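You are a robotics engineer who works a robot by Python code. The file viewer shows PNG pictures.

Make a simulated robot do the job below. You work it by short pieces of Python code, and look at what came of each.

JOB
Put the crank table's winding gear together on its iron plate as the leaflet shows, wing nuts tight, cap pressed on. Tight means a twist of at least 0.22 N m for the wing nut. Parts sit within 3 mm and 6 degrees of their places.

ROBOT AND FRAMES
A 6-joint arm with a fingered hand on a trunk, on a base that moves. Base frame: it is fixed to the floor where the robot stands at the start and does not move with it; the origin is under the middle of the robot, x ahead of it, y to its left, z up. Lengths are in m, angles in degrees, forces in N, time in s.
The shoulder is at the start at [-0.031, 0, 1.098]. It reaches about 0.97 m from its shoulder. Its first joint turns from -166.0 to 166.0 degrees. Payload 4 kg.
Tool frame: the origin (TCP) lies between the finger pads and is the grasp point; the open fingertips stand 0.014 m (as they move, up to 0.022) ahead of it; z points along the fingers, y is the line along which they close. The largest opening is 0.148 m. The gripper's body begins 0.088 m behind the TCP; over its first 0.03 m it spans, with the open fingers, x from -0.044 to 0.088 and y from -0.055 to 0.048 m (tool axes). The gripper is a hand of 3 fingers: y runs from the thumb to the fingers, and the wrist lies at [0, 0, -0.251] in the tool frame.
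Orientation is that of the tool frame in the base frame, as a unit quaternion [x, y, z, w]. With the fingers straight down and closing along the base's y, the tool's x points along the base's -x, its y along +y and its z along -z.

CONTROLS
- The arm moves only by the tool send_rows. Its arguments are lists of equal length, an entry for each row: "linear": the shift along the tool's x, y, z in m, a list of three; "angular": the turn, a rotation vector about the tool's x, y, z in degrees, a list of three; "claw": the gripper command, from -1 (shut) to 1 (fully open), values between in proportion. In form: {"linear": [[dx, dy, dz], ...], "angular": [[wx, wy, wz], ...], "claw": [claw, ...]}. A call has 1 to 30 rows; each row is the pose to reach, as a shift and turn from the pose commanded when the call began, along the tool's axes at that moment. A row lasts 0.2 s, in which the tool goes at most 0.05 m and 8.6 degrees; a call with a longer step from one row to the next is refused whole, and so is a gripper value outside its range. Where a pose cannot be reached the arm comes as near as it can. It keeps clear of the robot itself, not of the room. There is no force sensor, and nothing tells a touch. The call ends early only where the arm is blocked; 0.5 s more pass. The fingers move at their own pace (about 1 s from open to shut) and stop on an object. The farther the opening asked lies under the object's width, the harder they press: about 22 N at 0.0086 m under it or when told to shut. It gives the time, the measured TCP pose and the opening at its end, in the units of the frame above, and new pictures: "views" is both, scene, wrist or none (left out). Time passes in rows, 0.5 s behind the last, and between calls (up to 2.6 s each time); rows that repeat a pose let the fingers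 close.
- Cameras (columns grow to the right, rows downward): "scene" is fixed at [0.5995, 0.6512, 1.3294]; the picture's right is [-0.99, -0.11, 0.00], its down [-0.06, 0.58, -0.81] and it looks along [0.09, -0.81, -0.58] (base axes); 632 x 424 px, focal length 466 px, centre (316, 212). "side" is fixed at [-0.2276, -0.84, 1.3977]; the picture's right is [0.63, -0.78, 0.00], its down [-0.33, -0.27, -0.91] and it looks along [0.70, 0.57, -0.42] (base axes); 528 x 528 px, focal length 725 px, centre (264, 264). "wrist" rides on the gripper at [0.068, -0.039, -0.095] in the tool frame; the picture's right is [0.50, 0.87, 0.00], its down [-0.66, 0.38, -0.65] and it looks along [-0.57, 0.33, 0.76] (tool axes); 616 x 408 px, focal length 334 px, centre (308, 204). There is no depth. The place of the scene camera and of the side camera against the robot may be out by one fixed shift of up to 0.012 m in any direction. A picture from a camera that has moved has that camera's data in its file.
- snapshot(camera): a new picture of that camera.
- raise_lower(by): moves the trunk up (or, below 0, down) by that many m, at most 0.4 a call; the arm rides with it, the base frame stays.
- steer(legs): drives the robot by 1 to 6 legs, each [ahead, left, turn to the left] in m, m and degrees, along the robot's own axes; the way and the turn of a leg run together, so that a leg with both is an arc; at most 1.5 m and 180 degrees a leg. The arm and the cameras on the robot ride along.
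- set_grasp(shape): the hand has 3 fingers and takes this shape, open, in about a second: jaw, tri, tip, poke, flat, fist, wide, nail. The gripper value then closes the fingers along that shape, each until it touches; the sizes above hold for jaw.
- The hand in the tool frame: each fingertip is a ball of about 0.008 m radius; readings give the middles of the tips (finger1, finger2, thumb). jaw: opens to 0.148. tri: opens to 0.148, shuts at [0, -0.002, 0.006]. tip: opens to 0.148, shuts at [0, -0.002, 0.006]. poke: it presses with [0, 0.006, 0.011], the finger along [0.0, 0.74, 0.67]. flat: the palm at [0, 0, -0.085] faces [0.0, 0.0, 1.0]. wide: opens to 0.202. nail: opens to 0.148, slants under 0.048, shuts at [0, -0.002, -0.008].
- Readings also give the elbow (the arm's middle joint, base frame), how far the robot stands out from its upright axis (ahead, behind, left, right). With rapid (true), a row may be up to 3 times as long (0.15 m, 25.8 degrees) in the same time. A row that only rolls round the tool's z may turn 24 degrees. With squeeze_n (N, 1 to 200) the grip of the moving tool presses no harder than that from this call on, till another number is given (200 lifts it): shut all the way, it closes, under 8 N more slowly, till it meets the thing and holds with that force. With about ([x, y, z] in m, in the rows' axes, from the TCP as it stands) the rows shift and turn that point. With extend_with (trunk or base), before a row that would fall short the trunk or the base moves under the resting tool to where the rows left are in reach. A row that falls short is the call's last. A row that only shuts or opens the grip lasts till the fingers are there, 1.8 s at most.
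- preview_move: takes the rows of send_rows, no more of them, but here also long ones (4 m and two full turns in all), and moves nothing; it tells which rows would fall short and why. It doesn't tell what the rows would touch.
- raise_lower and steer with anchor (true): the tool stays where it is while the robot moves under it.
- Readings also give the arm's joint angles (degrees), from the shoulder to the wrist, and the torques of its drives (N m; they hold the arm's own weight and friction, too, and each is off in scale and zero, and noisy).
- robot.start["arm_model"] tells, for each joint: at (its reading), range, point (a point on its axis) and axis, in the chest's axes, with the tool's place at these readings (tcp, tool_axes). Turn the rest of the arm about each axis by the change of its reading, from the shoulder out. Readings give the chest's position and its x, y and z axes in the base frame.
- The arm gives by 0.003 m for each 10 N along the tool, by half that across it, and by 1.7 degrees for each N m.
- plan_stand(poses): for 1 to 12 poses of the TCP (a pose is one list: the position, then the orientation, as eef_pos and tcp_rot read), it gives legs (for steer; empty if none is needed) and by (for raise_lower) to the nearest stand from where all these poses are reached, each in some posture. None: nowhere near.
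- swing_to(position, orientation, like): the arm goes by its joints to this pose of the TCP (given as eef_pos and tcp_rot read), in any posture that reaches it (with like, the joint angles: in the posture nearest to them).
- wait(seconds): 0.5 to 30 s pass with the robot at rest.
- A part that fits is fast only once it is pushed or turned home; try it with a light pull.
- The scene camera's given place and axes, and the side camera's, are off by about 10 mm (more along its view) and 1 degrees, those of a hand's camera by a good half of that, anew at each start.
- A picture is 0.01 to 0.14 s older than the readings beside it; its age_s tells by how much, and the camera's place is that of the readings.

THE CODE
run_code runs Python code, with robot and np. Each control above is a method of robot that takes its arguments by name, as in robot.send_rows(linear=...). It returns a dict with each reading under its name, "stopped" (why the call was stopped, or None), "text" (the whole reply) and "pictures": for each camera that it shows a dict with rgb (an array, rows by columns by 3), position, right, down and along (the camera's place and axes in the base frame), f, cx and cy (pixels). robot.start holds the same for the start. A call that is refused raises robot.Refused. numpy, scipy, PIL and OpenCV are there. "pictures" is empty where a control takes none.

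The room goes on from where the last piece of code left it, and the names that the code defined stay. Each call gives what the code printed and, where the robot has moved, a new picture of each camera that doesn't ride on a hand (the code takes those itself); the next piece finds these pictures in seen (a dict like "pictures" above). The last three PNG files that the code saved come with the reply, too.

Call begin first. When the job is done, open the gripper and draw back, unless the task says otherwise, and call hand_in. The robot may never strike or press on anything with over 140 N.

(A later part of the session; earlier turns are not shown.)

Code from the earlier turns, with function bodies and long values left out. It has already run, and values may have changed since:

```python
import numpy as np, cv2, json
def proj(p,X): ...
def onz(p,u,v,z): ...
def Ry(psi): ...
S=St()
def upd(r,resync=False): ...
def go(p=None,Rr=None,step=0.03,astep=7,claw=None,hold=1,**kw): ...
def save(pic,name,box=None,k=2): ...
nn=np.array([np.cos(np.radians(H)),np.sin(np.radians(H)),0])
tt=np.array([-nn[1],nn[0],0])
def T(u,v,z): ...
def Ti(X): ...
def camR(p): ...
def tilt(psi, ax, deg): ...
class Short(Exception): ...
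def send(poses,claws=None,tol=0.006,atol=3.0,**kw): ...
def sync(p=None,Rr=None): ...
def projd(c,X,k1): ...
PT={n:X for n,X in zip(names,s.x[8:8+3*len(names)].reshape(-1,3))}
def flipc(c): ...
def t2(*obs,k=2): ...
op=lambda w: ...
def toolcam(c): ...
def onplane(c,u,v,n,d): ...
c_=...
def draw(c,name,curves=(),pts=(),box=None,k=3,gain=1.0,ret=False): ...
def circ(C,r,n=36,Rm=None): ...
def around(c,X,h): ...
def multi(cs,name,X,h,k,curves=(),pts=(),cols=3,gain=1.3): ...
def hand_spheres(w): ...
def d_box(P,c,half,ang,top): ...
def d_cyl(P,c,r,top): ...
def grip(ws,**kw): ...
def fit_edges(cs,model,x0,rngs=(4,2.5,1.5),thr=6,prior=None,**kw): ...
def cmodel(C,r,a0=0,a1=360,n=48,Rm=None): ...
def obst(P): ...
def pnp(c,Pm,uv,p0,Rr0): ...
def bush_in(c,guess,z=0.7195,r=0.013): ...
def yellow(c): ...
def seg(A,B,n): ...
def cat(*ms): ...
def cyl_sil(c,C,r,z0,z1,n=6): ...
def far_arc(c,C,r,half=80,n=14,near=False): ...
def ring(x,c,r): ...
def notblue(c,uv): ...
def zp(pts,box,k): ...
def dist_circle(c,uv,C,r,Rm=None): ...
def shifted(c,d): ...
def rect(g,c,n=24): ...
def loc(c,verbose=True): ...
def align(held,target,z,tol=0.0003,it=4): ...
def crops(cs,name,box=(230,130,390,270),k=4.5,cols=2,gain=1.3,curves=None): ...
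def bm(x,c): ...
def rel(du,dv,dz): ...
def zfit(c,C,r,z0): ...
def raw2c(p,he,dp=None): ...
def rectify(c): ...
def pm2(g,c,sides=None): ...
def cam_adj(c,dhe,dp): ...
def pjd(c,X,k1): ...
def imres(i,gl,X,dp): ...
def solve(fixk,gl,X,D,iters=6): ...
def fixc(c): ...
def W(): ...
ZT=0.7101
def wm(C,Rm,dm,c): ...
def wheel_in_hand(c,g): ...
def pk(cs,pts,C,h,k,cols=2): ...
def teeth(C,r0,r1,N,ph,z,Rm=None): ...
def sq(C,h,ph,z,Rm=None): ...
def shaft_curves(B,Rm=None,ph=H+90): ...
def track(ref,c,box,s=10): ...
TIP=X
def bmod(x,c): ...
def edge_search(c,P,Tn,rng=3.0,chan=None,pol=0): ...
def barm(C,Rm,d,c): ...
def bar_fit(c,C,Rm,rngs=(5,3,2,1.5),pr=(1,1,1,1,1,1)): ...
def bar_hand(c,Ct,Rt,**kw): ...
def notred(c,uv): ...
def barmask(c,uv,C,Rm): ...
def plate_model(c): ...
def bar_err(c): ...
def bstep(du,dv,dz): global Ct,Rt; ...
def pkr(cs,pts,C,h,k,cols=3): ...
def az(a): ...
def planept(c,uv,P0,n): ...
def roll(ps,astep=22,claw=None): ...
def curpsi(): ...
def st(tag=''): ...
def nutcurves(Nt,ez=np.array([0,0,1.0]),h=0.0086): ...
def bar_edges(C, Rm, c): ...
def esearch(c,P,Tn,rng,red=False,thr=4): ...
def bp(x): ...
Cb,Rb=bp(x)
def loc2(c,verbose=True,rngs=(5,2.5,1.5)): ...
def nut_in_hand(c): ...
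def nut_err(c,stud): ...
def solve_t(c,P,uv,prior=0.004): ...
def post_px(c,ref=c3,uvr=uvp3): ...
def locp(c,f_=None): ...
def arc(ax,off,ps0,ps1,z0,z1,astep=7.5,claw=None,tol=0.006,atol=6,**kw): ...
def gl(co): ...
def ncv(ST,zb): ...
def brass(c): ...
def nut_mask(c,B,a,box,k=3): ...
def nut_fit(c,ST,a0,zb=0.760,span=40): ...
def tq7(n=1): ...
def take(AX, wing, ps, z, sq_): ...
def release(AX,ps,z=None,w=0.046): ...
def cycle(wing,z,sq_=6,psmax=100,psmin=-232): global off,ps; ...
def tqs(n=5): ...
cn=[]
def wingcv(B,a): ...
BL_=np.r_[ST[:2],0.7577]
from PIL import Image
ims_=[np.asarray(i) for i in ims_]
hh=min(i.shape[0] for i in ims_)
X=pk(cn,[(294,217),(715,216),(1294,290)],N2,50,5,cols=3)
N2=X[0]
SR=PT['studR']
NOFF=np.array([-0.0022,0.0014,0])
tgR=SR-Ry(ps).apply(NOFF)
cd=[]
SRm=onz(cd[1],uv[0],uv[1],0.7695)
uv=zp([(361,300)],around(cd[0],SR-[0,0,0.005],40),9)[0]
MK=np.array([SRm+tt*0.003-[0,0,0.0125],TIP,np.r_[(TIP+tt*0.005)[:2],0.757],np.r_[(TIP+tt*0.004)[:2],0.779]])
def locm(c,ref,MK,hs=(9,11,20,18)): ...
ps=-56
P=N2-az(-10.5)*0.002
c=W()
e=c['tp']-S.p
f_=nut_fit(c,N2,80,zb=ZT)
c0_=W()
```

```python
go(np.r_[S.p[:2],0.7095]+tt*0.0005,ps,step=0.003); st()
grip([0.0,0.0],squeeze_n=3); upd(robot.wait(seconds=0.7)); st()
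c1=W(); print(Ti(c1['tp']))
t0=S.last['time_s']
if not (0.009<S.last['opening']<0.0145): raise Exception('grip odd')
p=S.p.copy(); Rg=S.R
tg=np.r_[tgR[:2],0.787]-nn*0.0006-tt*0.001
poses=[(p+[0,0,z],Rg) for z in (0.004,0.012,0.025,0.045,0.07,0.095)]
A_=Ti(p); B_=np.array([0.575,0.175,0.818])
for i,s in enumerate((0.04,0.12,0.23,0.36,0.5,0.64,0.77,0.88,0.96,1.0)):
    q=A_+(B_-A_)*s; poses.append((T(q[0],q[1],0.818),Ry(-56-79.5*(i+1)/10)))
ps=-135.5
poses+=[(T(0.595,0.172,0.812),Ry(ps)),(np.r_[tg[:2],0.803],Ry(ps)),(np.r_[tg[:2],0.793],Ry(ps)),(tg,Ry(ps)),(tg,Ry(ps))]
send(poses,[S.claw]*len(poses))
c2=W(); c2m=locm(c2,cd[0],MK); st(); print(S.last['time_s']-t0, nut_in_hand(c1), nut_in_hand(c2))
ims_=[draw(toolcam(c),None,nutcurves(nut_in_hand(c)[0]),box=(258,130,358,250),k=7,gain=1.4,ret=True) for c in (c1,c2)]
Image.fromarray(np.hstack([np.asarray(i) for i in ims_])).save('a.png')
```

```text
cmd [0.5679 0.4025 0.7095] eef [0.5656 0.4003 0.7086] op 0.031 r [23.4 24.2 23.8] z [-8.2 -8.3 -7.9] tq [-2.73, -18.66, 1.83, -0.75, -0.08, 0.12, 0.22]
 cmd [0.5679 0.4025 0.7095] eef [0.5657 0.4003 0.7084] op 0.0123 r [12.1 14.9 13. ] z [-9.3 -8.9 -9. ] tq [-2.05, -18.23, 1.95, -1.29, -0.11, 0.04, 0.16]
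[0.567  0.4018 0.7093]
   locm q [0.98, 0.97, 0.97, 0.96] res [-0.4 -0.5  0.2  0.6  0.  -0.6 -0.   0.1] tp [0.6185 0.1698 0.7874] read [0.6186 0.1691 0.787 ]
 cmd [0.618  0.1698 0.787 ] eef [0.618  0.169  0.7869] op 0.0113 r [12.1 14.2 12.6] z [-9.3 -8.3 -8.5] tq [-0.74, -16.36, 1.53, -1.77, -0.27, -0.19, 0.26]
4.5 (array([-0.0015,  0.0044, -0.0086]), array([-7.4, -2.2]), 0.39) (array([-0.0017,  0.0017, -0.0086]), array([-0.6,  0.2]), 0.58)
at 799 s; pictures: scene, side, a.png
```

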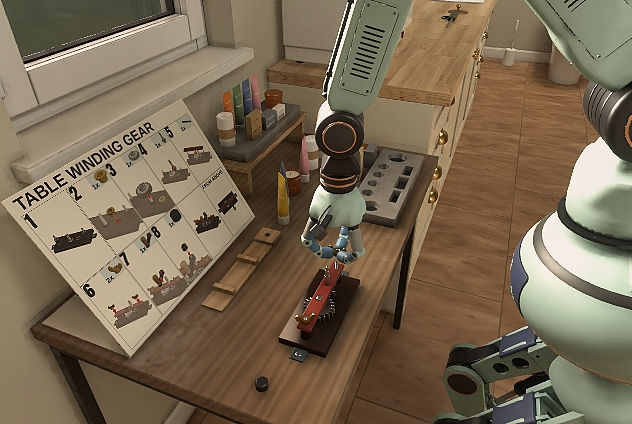

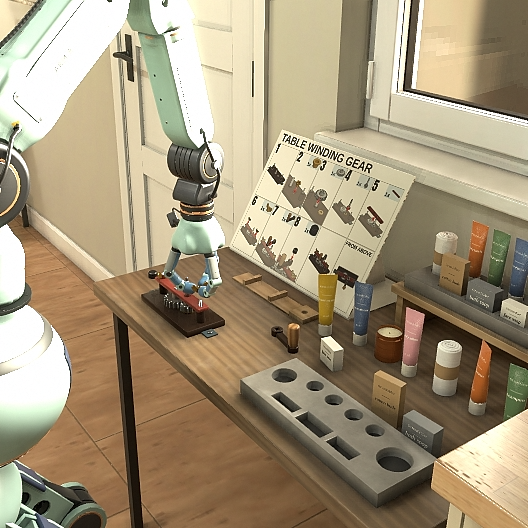

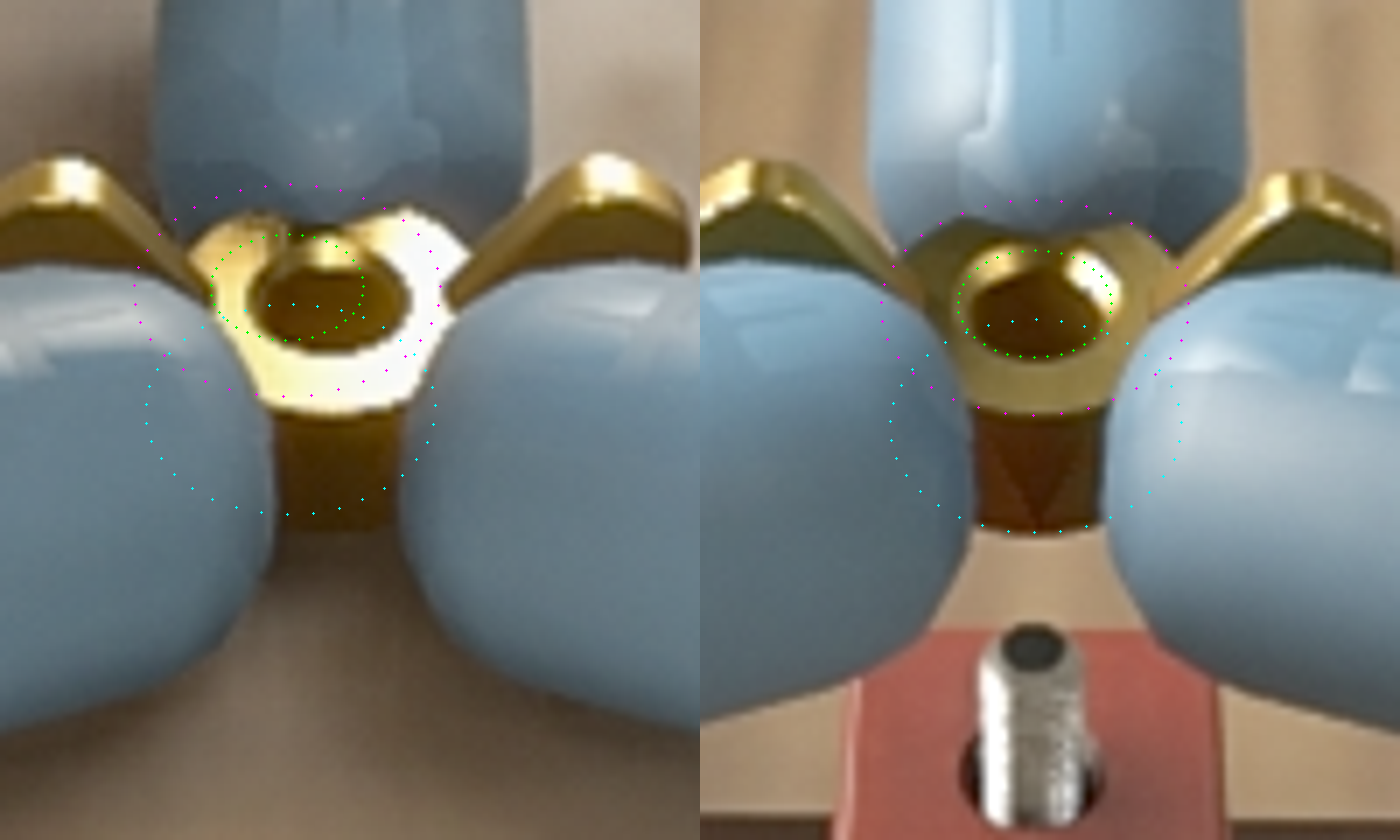

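```python
tc=toolcam(c2); uv=zp([(1040-700,302)],(258,130,358,250),7)[0]; Nt0=onz(tc,uv[0],uv[1],-0.0086); print(Nt0*1e3)
cheld=c2
e,q=nut_err(c2m,SRm)
go(S.p-e+[0,0,0.003],S.R,step=0.006,hold=1)
c3=W(); c3m=locm(c3,cd[1],MK); e,q=nut_err(c3m,SRm); st()
crops([c2m,c3m],'a.png',box=(258,130,358,250),k=7,cols=2,gain=1.4,curves=lambda c:[circ(SRm,0.002),circ(SRm-[0,0,0.0128],0.003)])
```

```text
[-1.8326  1.4833 -8.6   ]
   nut px [0. 0.] 1.0 in tool [-1.8  1.5 -8.6] bottom-stud (u,v,z) [-0.3 -0.8 17.9] op 0.0113
   locm q [0.94, 0.95, 0.99, 0.95] res [-0.3 -0.6  0.   0.7  0.  -0.4  0.2  0. ] tp [0.6195 0.1715 0.7727] read [0.618  0.1718 0.7728]
   nut px [-0.2  0.1] 0.98 in tool [-1.8  1.5 -8.6] bottom-stud (u,v,z) [0.8 0.9 3.2] op 0.0112
 cmd [0.6183 0.1706 0.7721] eef [0.6198 0.1699 0.7724] op 0.0112 r [12.7 14.2 12.6] z [-7.5 -8.3 -8.5] tq [-0.47, -15.79, 2.35, -0.91, -0.03, -0.05, 0.18]
at 800 s; pictures: scene, side, a.png
```

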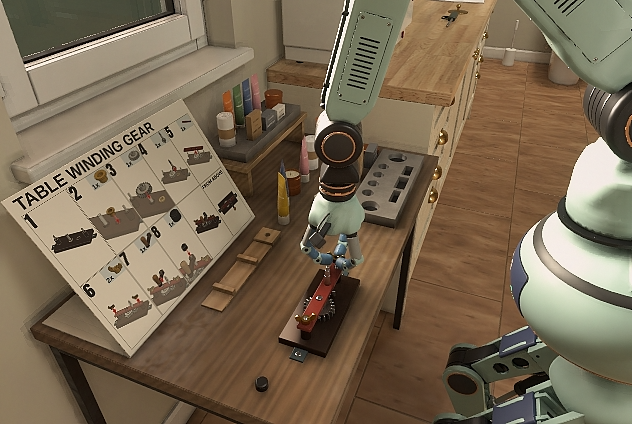

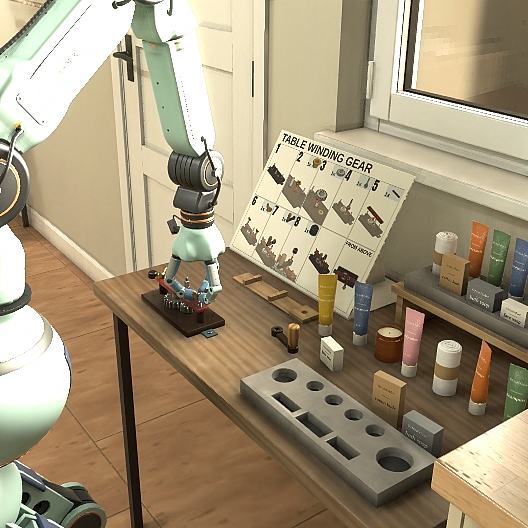

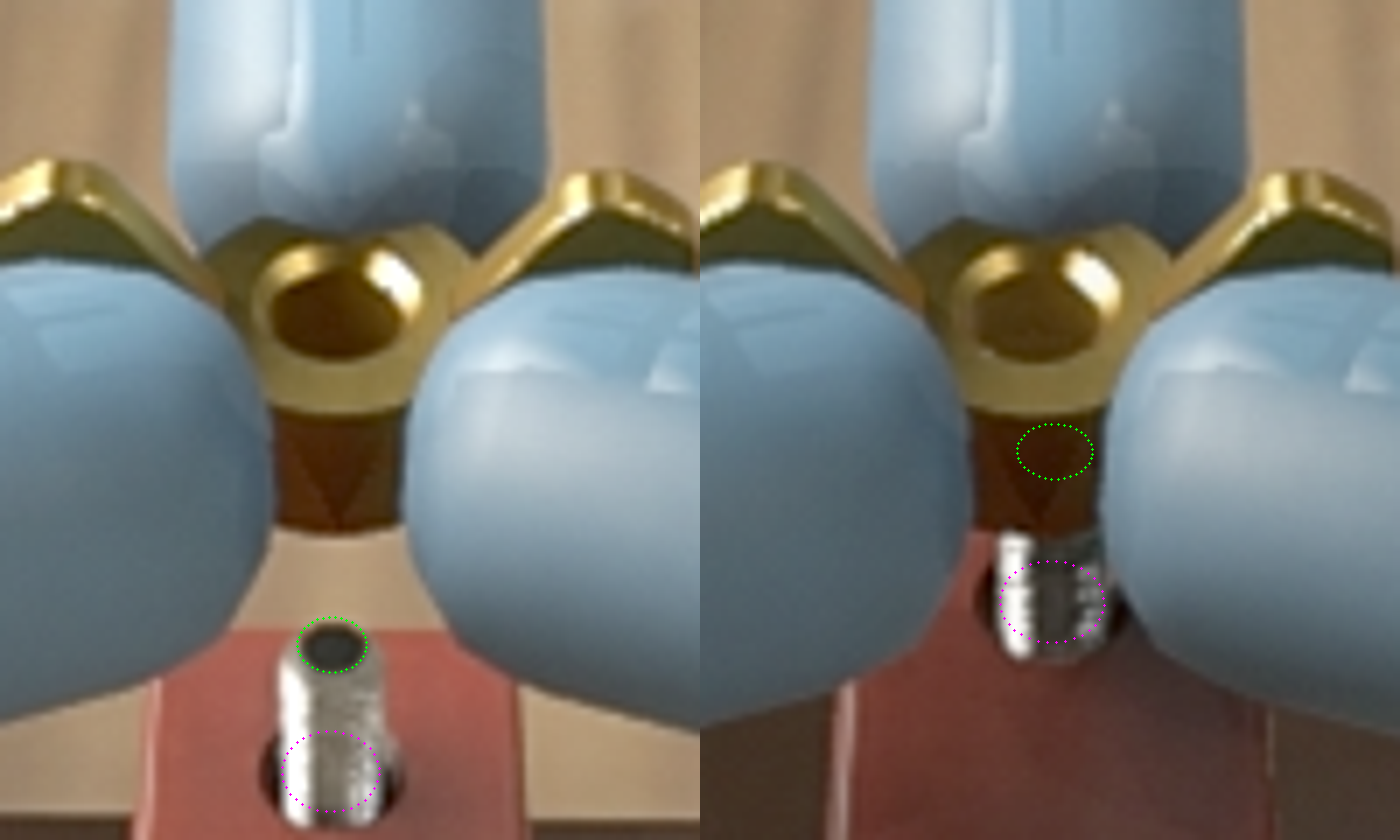

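```python
cs=[]
def nstep(du,dv,dz,ref=None):
    go(S.p+nn*du*1e-3+tt*dv*1e-3+np.array([0,0,dz*1e-3]),S.R,step=0.002,hold=0)
    c=W(); cm=locm(c,cd[1],MK[1:],hs=(11,20,18)); e,q=nut_err(cm,SRm); cs.append(cm); return e,nut_in_hand(c)[1]
e,d=nstep(-0.8,-1.1,-2)
if np.linalg.norm(e[:2])>0.0009: e,d=nstep(-(e@nn)*700,-(e@tt)*700,0)
for i in range(3):
    e,d=nstep(0,0,-2)
    if np.linalg.norm(d)>1.5: break
crops(cs,'a.png',box=(258,130,358,250),k=4.5,cols=3,gain=1.4)
```

```text
locm q [0.95, 0.98, 0.9] res [ 0.   0.2 -0.  -0.4  0.   0.1] tp [0.6184 0.1707 0.7702] read [0.6191 0.1702 0.7699]
   nut px [-0.6  0.3] 0.95 in tool [-1.6  1.6 -8.6] bottom-stud (u,v,z) [-0.2  0.2  0.7] op 0.0112
   locm q [0.89, 0.97, 0.86] res [-0.1  0.4  0.1 -0.4  0.1 -0. ] tp [0.6177 0.1704 0.7684] read [0.6186 0.1703 0.7682]
   nut px [-0.6  0.3] 0.94 in tool [-1.6  1.6 -8.6] bottom-stud (u,v,z) [-0.8 -0.  -1.1] op 0.0112
   locm q [np.float32(0.86087763), 0.96, 0.74] res [ 0.   0.4 -0.  -0.5] tp [0.618  0.1698 0.7668] read [0.6178 0.1691 0.7658]
   nut px [-0.6  0.3] 0.94 in tool [-1.6  1.6 -8.6] bottom-stud (u,v,z) [-0.6 -0.7 -2.7] op 0.0112
   locm q [0.72, 0.95, 0.73] res [0. 0.] tp [0.6181 0.1727 0.7747] read [0.6165 0.1688 0.7647]
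   nut px [-0.6  0.2] 0.95 in tool [-1.6  1.6 -8.6] bottom-stud (u,v,z) [-0.4  2.2  5.2] op 0.0112
at 803 s; pictures: scene, side, a.png
```

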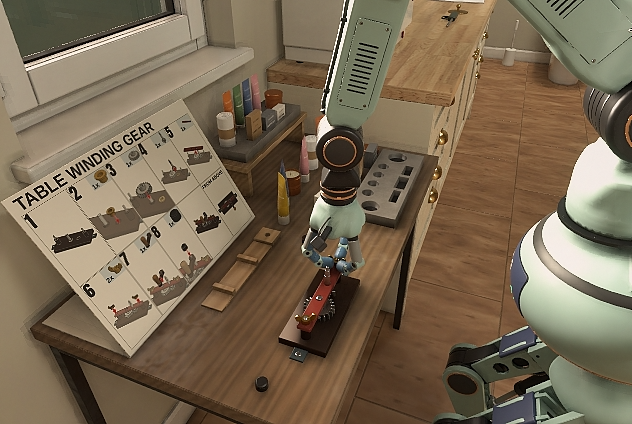

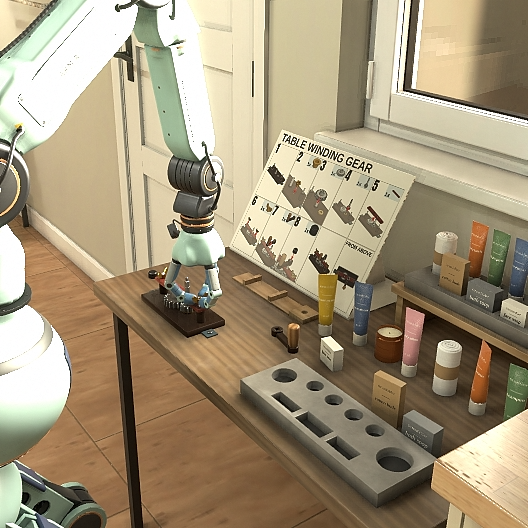

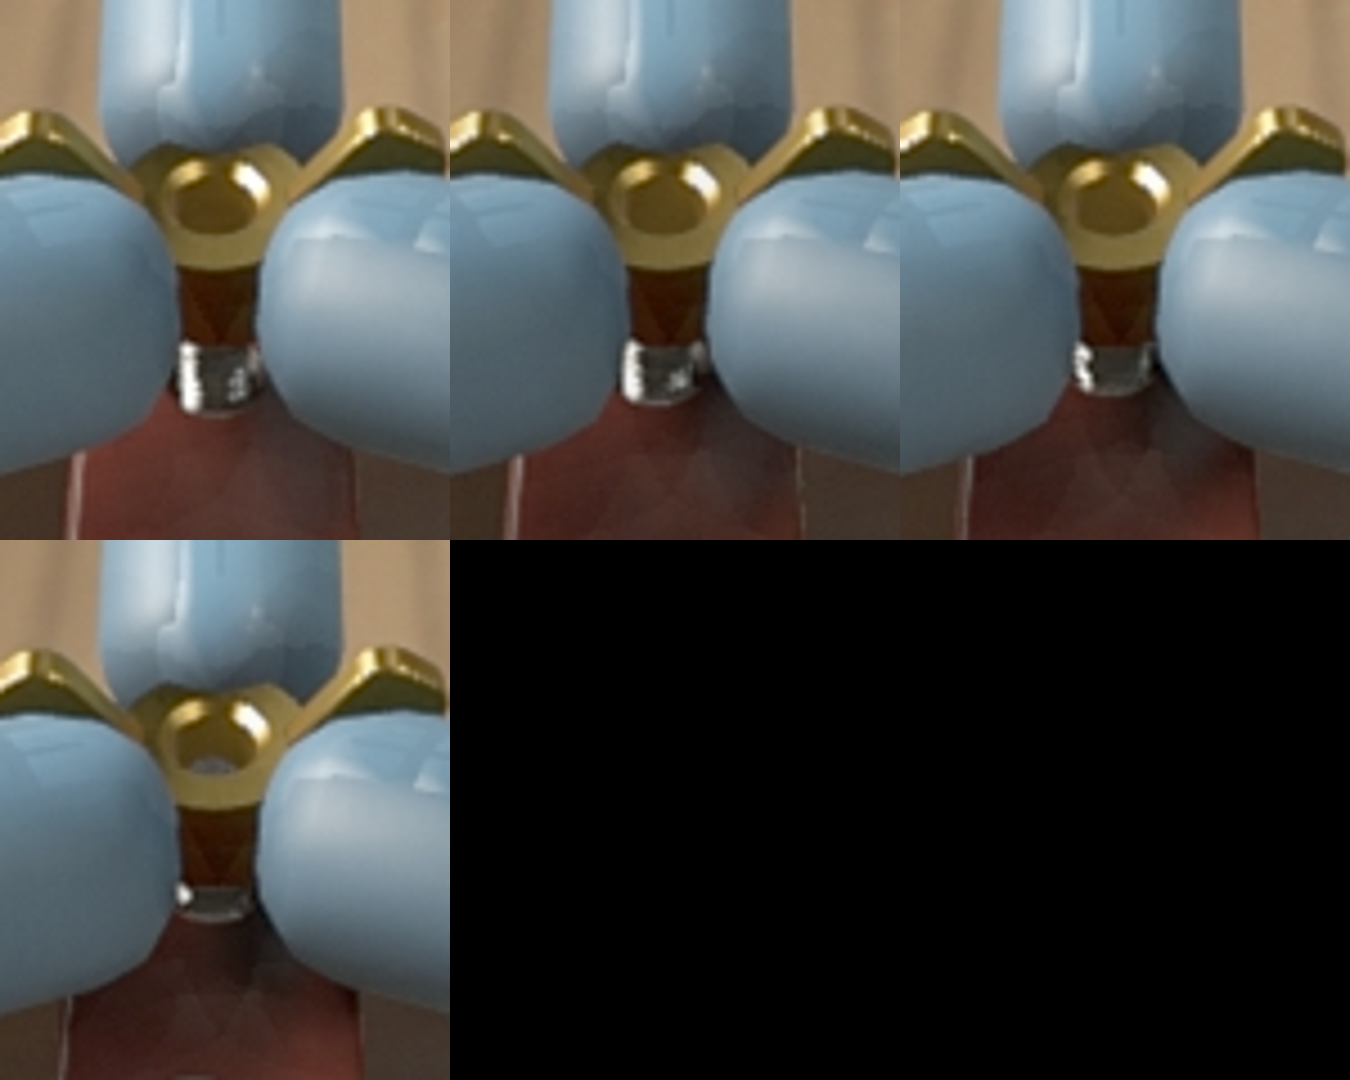

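```python
cs=[]
go(S.p+nn*0.0005+tt*0.0004-[0,0,0.002],S.R,step=0.002,hold=0); c=W(); cs.append(c); print(nut_in_hand(c)); st()
go(S.p-[0,0,0.0012],S.R,step=0.002,hold=0); c=W(); cs.append(c); print(nut_in_hand(c)); st()
go(S.p-[0,0,0.0012],S.R,step=0.002,hold=0); c=W(); cs.append(c); print(nut_in_hand(c)); st()
off=np.array([-0.0018,0.0015]); AXR=S.p+S.R.apply(np.r_[off,0]); print(Ti(AXR))
arc(AXR,off,ps,-165,S.p[2],S.p[2]); ps=-165; st()
c=W(); cs.append(c)
crops(cs,'a.png',box=(258,130,358,250),k=3.7,cols=4,gain=1.4); save(c,'b.png',None,2)
```

```text
(array([-0.0022,  0.0016, -0.0086]), array([ 0.1, -0.7]), 0.88)
 cmd [0.618  0.1699 0.7621] eef [0.618  0.1693 0.7614] op 0.0118 r [12.6 15.8 12.6] z [-9.  -8.2 -8.5] tq [-0.95, -16.93, 2.04, -1.49, -0.23, -0.29, 0.28]
(array([-0.0021,  0.0014, -0.0086]), array([ 0.6, -0.3]), 0.81)
 cmd [0.618  0.1699 0.7609] eef [0.618  0.168  0.7626] op 0.0115 r [12.6 15.8 12.6] z [-9.  -8.2 -8.5] tq [-0.51, -16.55, 1.3, -1.47, -0.2, -0.37, 0.17]
(array([-0.0024,  0.0017, -0.0086]), array([ 0.3, -1.2]), 0.84)
 cmd [0.618  0.1699 0.7597] eef [0.6179 0.168  0.7621] op 0.0115 r [12.6 15.8 12.6] z [-9.  -8.2 -8.5] tq [-0.34, -15.18, 1.92, -1.95, -0.17, -0.27, 0.25]
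[0.6184 0.1676 0.7597]
 cmd [0.6192 0.1698 0.7597] eef [0.6199 0.1688 0.7608] op 0.0116 r [12.6 15.8 12.6] z [-9.  -8.2 -8.5] tq [-1.16, -15.03, 1.5, -1.01, -0.1, -0.14, 0.23]
at 806 s; pictures: scene, side, a.png, b.png
```

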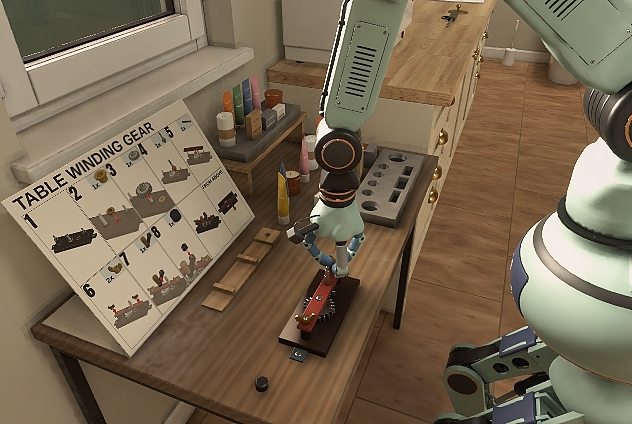

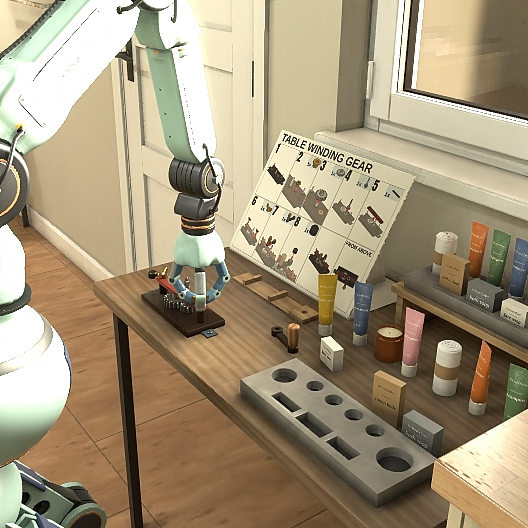

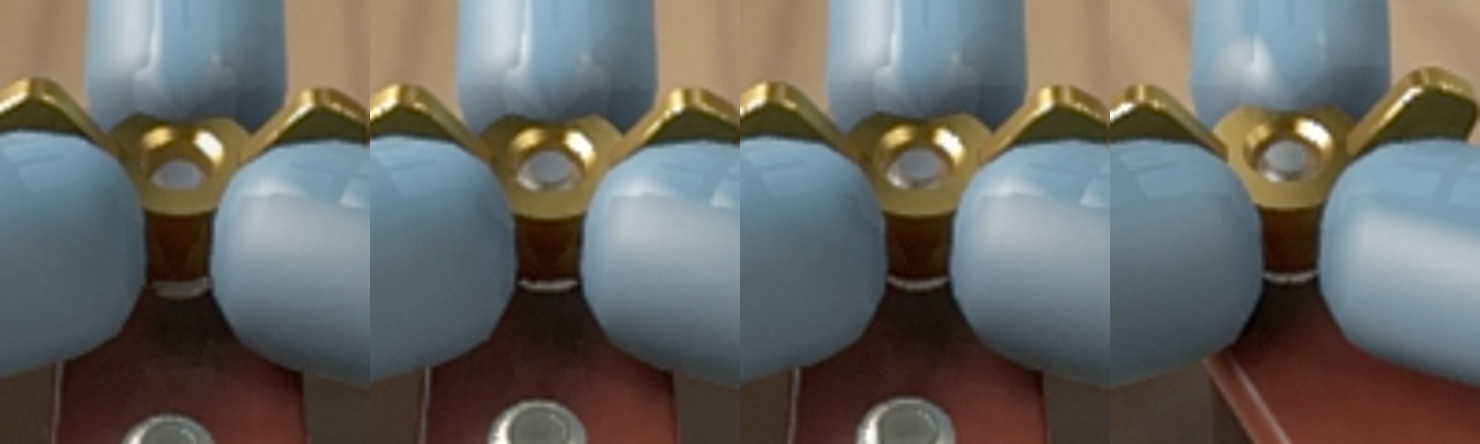

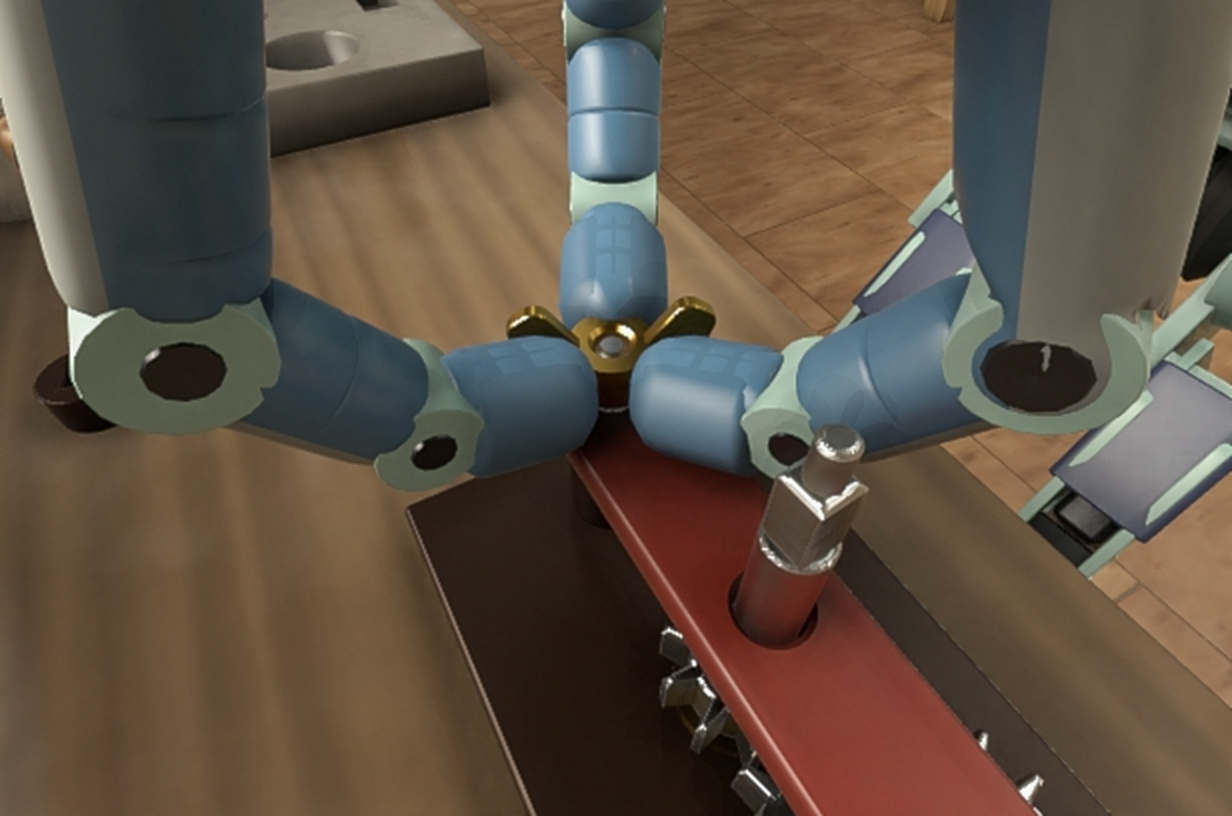

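```python
AXR=np.r_[T(0.6186,0.1677,0)[:2],0.76]
def strokeR(wing,z,sq_=5,pe=-166):
    global ps,off
    grip([0.025,0.046,0.046],squeeze_n=8)
    o0=Ry(ps).inv().apply(AXR-S.p)[:2]
    n=int(np.ceil(abs(-104-ps)/8)); 
    poses=[(np.r_[(S.p+(AXR-S.p)*min(1,(i+1)/3))[:2],z+0.0015],Ry(ps+(-104-ps)*(i+1)/n)) for i in range(n)]
    send(poses+[poses[-1]],[S.claw]*(n+1)); ps=-104
    c=loc2(W(),verbose=False); f_=nut_fit(c,SRm,wing,span=24); wing=f_[0]
    ideal=min(wing-135.5+60*np.arange(-10,10),key=lambda p_:abs(p_+104))
    ps=float(np.clip(ideal,-125,-102))
    fa=[ps+45.5,ps+165.5,ps-74.5]; hub=min(fa,key=lambda a:abs((a-wing)%180-90))
    off=Ry(ps).inv().apply(az(hub)*0.0024)[:2]
    go(np.r_[(AXR-Ry(ps).apply(np.r_[off,0]))[:2],z],ps,step=0.005,hold=0)
    grip([0.03,0.0,0.0],squeeze_n=sq_); upd(robot.wait(seconds=0.5))
    o1=S.last['opening']; ps_=ps
    arc(AXR,off,ps,pe,z,z); ps=pe
    t_=tq7(2); c2_=W()
    print('wing %.1f z %.4f q %.2f | ideal %.0f start %.0f op %.4f %.4f tq7 %.2f'%(f_[0],f_[1],f_[3],ideal,ps_,o1,S.last['opening'],t_),S.last['joint torques'][:4])
    return (wing+(pe-ideal)+6)%180,t_,[c,c2_]
wing=(-25)%180; outs=[]
for i in range(3):
    wing,t_,o=strokeR(wing,0.7603); outs+=o
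crops(outs[0::2]+outs[1::2],'a.png',box=(238,110,378,250),k=3.5,cols=3,gain=1.4)
```

```text
wing 157.3 z 0.7626 q 0.53 | ideal -98 start -102 op 0.0102 0.0103 tq7 0.20 [-0.78, -17.79, 1.78, -3.22]
wing 94.5 z 0.7626 q 0.55 | ideal -101 start -102 op 0.0108 0.0108 tq7 0.27 [-0.41, -17.89, 1.91, -2.29]
wing 33.0 z 0.7623 q 0.45 | ideal -102 start -102 op 0.0107 0.0105 tq7 0.16 [-0.27, -16.23, 1.12, -1.07]
at 836 s; pictures: scene, side, a.png
```

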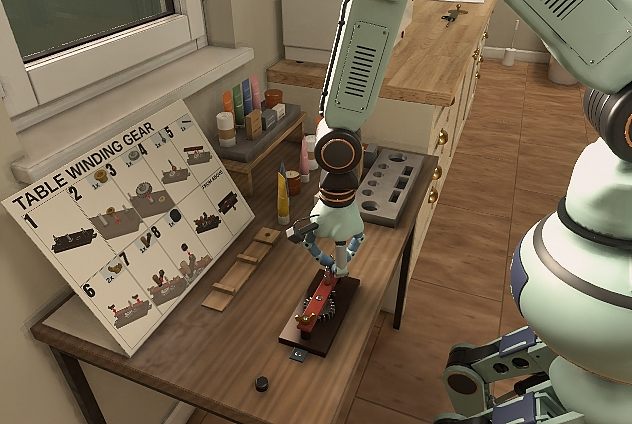

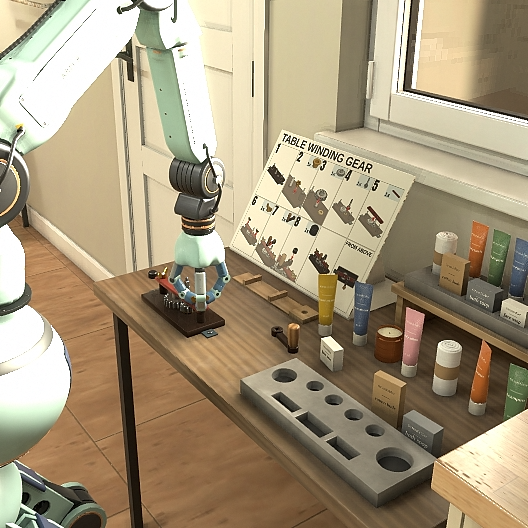

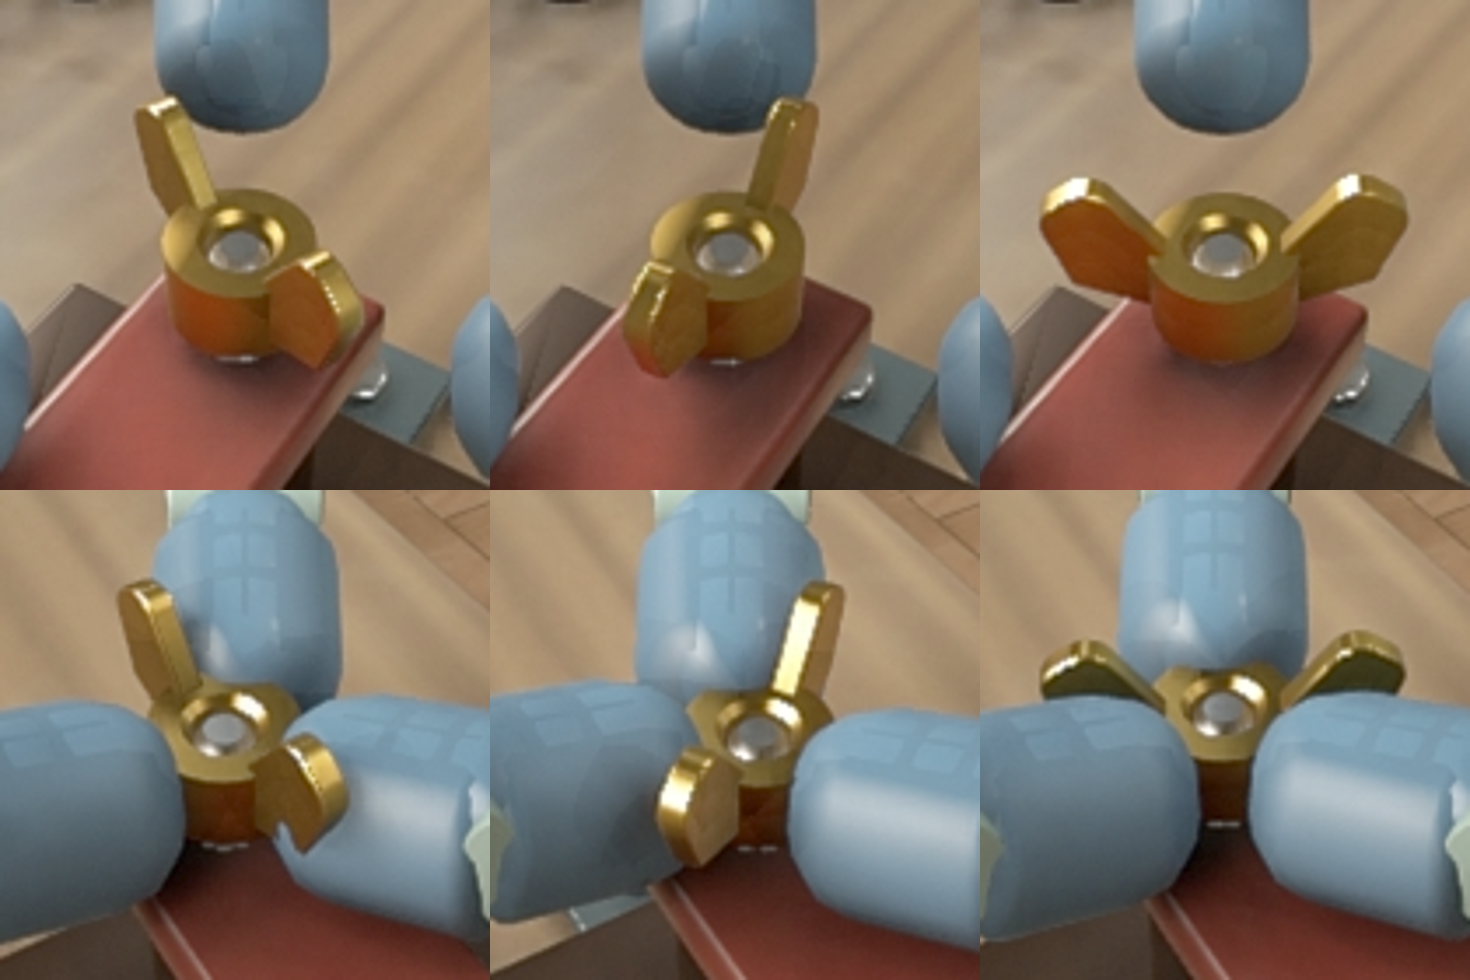

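```python
outs=[]
for i in range(12):
    w_prev=wing
    wing,t_,o=strokeR(wing,max(0.7594,0.7601-i*0.00012)); outs+=o
    if t_>0.36 or abs(((wing-w_prev+60)+90)%180-90)>12: print('stop'); break
crops(outs[0::2][-6:],'a.png',box=(238,110,378,250),k=3.5,cols=3,gain=1.4)
```

```text
wing 154.7 z 0.7619 q 0.53 | ideal -101 start -102 op 0.0110 0.0108 tq7 0.18 [-0.22, -16.54, 0.91, -0.9]
wing 94.2 z 0.7619 q 0.56 | ideal -101 start -102 op 0.0115 0.0109 tq7 0.23 [-0.66, -17.54, 1.62, -2.77]
wing 36.7 z 0.7617 q 0.42 | ideal -99 start -102 op 0.0105 0.0097 tq7 0.21 [-1.37, -18.1, 1.73, -1.53]
wing 153.8 z 0.7612 q 0.50 | ideal -102 start -102 op 0.0105 0.0098 tq7 0.20 [-0.45, -17.26, 1.6, -2.5]
wing 95.1 z 0.7611 q 0.53 | ideal -100 start -102 op 0.0111 0.0111 tq7 0.20 [-1.27, -18.17, 1.73, -2.66]
wing 37.8 z 0.7609 q 0.44 | ideal -98 start -102 op 0.0101 0.0100 tq7 0.14 [0.12, -18.09, 1.43, -2.46]
wing 154.7 z 0.7609 q 0.52 | ideal -101 start -102 op 0.0099 0.0098 tq7 0.19 [-0.73, -18.06, 1.22, -2.4]
wing 96.3 z 0.7607 q 0.55 | ideal -99 start -102 op 0.0108 0.0105 tq7 0.10 [-0.93, -16.7, 1.36, -1.21]
wing 36.4 z 0.7610 q 0.37 | ideal -99 start -102 op 0.0095 0.0098 tq7 0.12 [-0.37, -16.13, 1.7, -1.06]
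wing 157.3 z 0.7606 q 0.51 | ideal -98 start -102 op 0.0098 0.0102 tq7 0.11 [0.25, -17.29, 2.14, -1.13]
wing 94.5 z 0.7605 q 0.52 | ideal -101 start -102 op 0.0120 0.0115 tq7 0.27 [-0.9, -17.31, 1.68, -1.65]
wing 35.9 z 0.7605 q 0.40 | ideal -100 start -102 op 0.0101 0.0108 tq7 0.15 [-1.5, -17.45, 1.99, -1.47]
at 959 s; pictures: scene, side, a.png
```

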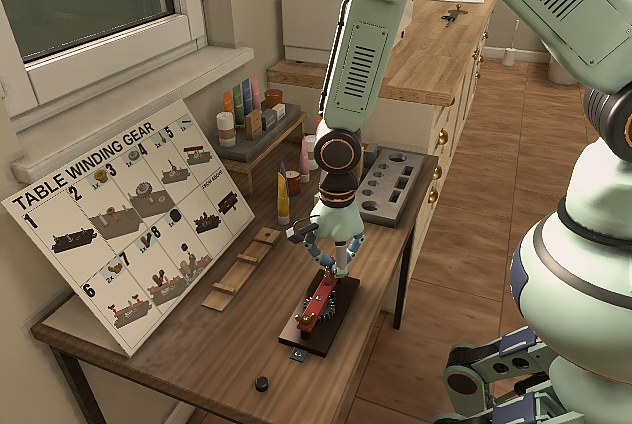

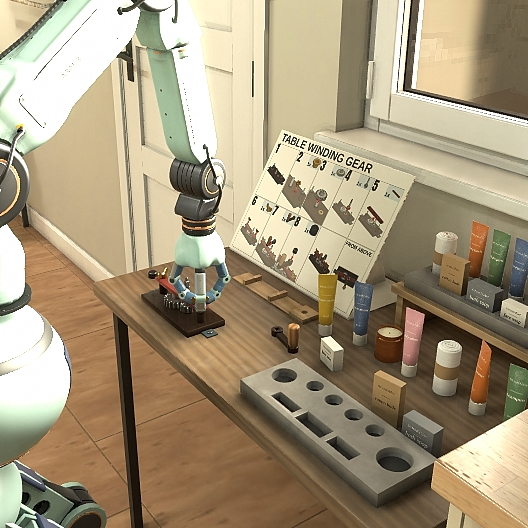

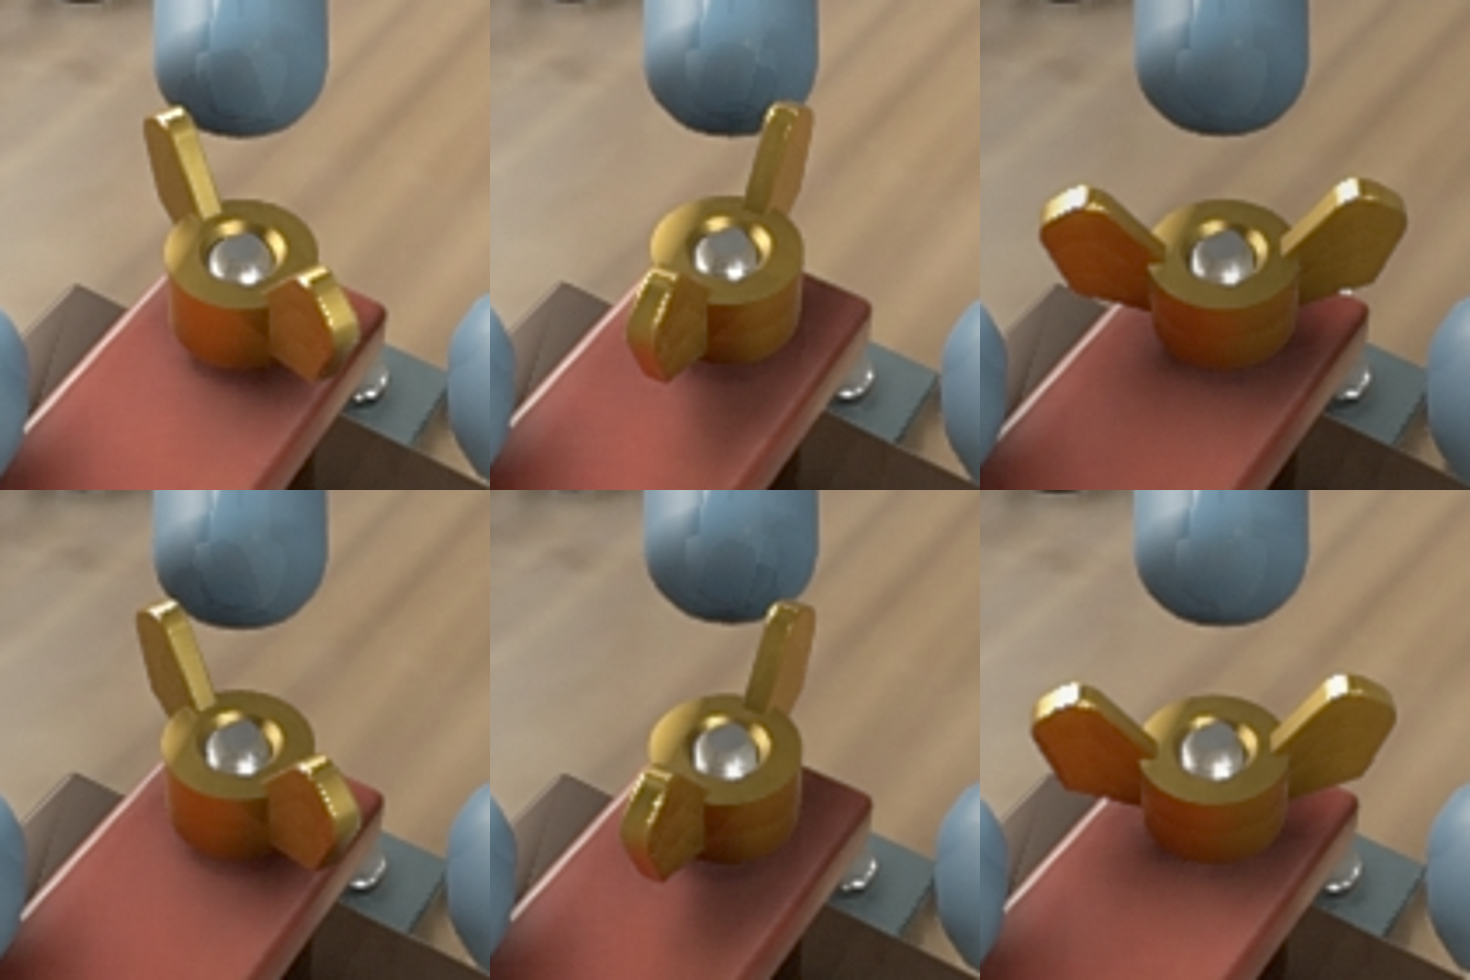

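```python
outs=[]
for i in range(12):
    w_prev=wing
    wing,t_,o=strokeR(wing,0.7594); outs+=o
    lag=(nut_fit(o[0],SRm,w_prev,span=24)[0]-w_prev+90)%180-90
    if t_>0.29: t_=tq7(5); print('  again',t_)
    if t_>0.27 or lag>8: print('stop',lag); break
crops(outs[0::2][-3:]+outs[1::2][-3:],'a.png',box=(238,110,378,250),k=3.5,cols=3,gain=1.4)
```

```text
wing 156.3 z 0.7599 q 0.50 | ideal -99 start -102 op 0.0105 0.0106 tq7 0.16 [-0.9, -17.97, 2.15, -2.53]
wing 94.7 z 0.7596 q 0.51 | ideal -101 start -102 op 0.0111 0.0110 tq7 0.24 [-0.03, -18.4, 1.56, -3.11]
wing 37.3 z 0.7598 q 0.38 | ideal -98 start -102 op 0.0102 0.0108 tq7 0.18 [0.98, -16.66, 1.54, -1.58]
wing 154.6 z 0.7593 q 0.50 | ideal -101 start -102 op 0.0102 0.0096 tq7 0.20 [-1.01, -17.49, 2.23, -2.99]
wing 95.2 z 0.7591 q 0.50 | ideal -100 start -102 op 0.0105 0.0105 tq7 0.17 [-0.62, -16.83, 1.43, -1.4]
wing 38.0 z 0.7592 q 0.38 | ideal -98 start -102 op 0.0148 0.0147 tq7 0.21 [-2.01, -17.68, 1.72, -2.29]
wing 155.3 z 0.7590 q 0.49 | ideal -100 start -102 op 0.0103 0.0099 tq7 0.21 [-1.46, -17.59, 1.54, -2.97]
wing 95.4 z 0.7589 q 0.50 | ideal -100 start -102 op 0.0111 0.0111 tq7 0.14 [-0.45, -17.35, 1.93, -3.49]
wing 36.0 z 0.7588 q 0.40 | ideal -100 start -102 op 0.0109 0.0108 tq7 0.22 [-0.28, -16.55, 2.17, -1.14]
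wing 159.2 z 0.7585 q 0.48 | ideal -96 start -102 op 0.0078 0.0079 tq7 0.35 [-1.77, -18.88, 2.02, -5.98]
  again 0.298
stop 3.6999999999999886
at 1063 s; pictures: scene, side, a.png
```

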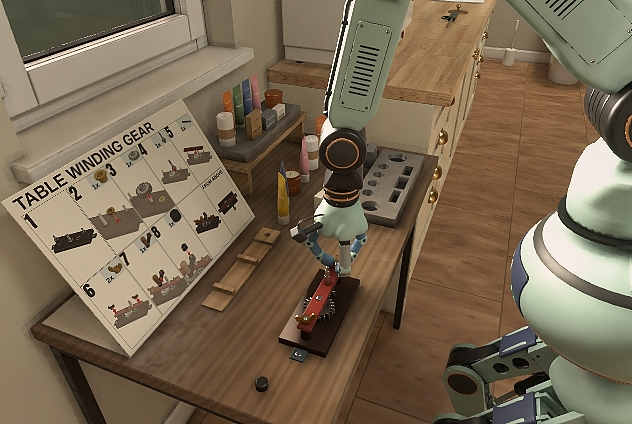

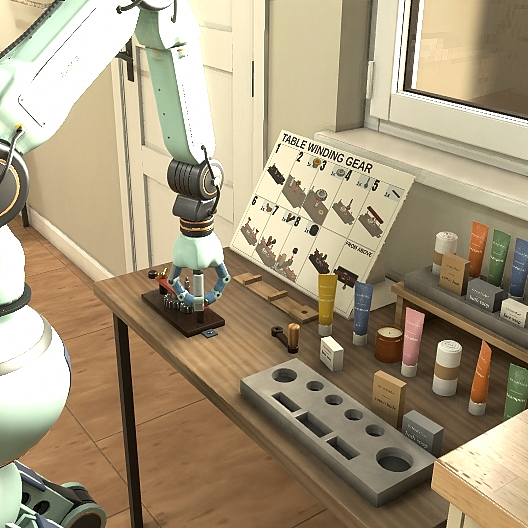

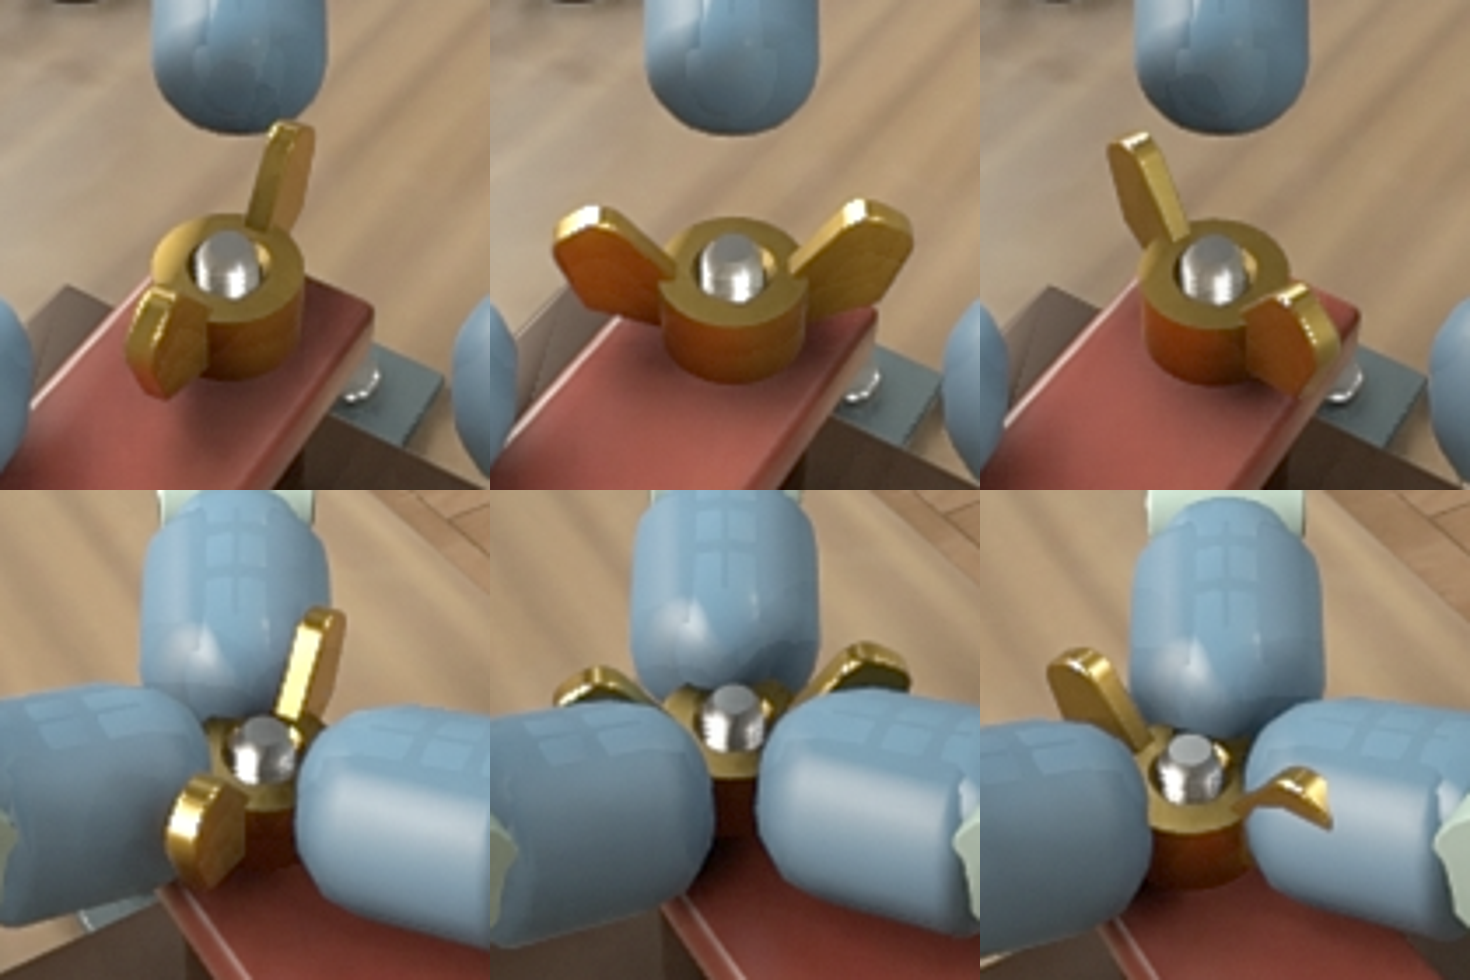

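```python
arc(AXR,off,ps,ps+12,S.p[2],S.p[2]+0.0005,tol=0.012); ps+=12
grip([0.025,0.046,0.046],squeeze_n=8)
go(np.r_[AXR[:2],0.7625],ps)
go(S.p,-125,astep=8); ps=-125
c=loc2(W()); f_=nut_fit(c,SRm,115); print(f_); wing=f_[0]
BR_=np.r_[SRm[:2],0.7578]
crops([c],'a.png',box=(228,110,388,260),k=5,cols=1,gain=1.3,curves=lambda c:wingcv(BR_,wing))
def shaft_clear(p,ps):
    out=[]
    for a in (ps+45.5,ps+165.5,ps-74.5):
        d=TIP-p; x=d@az(a); y=d@az(a+90); out.append(abs(y) if x>0 else 0.1)
    return round(min(out)*1e3,1)
OFF3=np.array([-0.0080,-0.0046])
for p_ in range(-95,-180,-5): print(p_,shaft_clear(AXR-Ry(p_).apply(np.r_[OFF3,0]),p_),'delta',(p_+165.5+90-wing))
```

```text
loc2 d [1.14 1.16 0.23] [ 0.    0.43 -0.02] med 0.18 14 48 true-cmd [0.49 0.02 0.97]
(np.float64(112.8), np.float64(0.7581), np.float64(-0.03), np.float64(0.53))
-95 16.6 delta 47.7
-100 20.5 delta 42.7
-105 24.2 delta 37.7
-110 27.8 delta 32.7
-115 31.1 delta 27.700000000000003
-120 34.2 delta 22.700000000000003
-125 37.1 delta 17.700000000000003
-130 35.8 delta 12.700000000000003
-135 33.8 delta 7.700000000000003
-140 31.5 delta 2.700000000000003
-145 29.0 delta -2.299999999999997
-150 26.1 delta -7.299999999999997
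-155 23.0 delta -12.299999999999997
-160 19.6 delta -17.299999999999997
-165 16.1 delta -22.299999999999997
-170 12.3 delta -27.299999999999997
-175 8.4 delta -32.3
at 1067 s; pictures: scene, side, a.png
```

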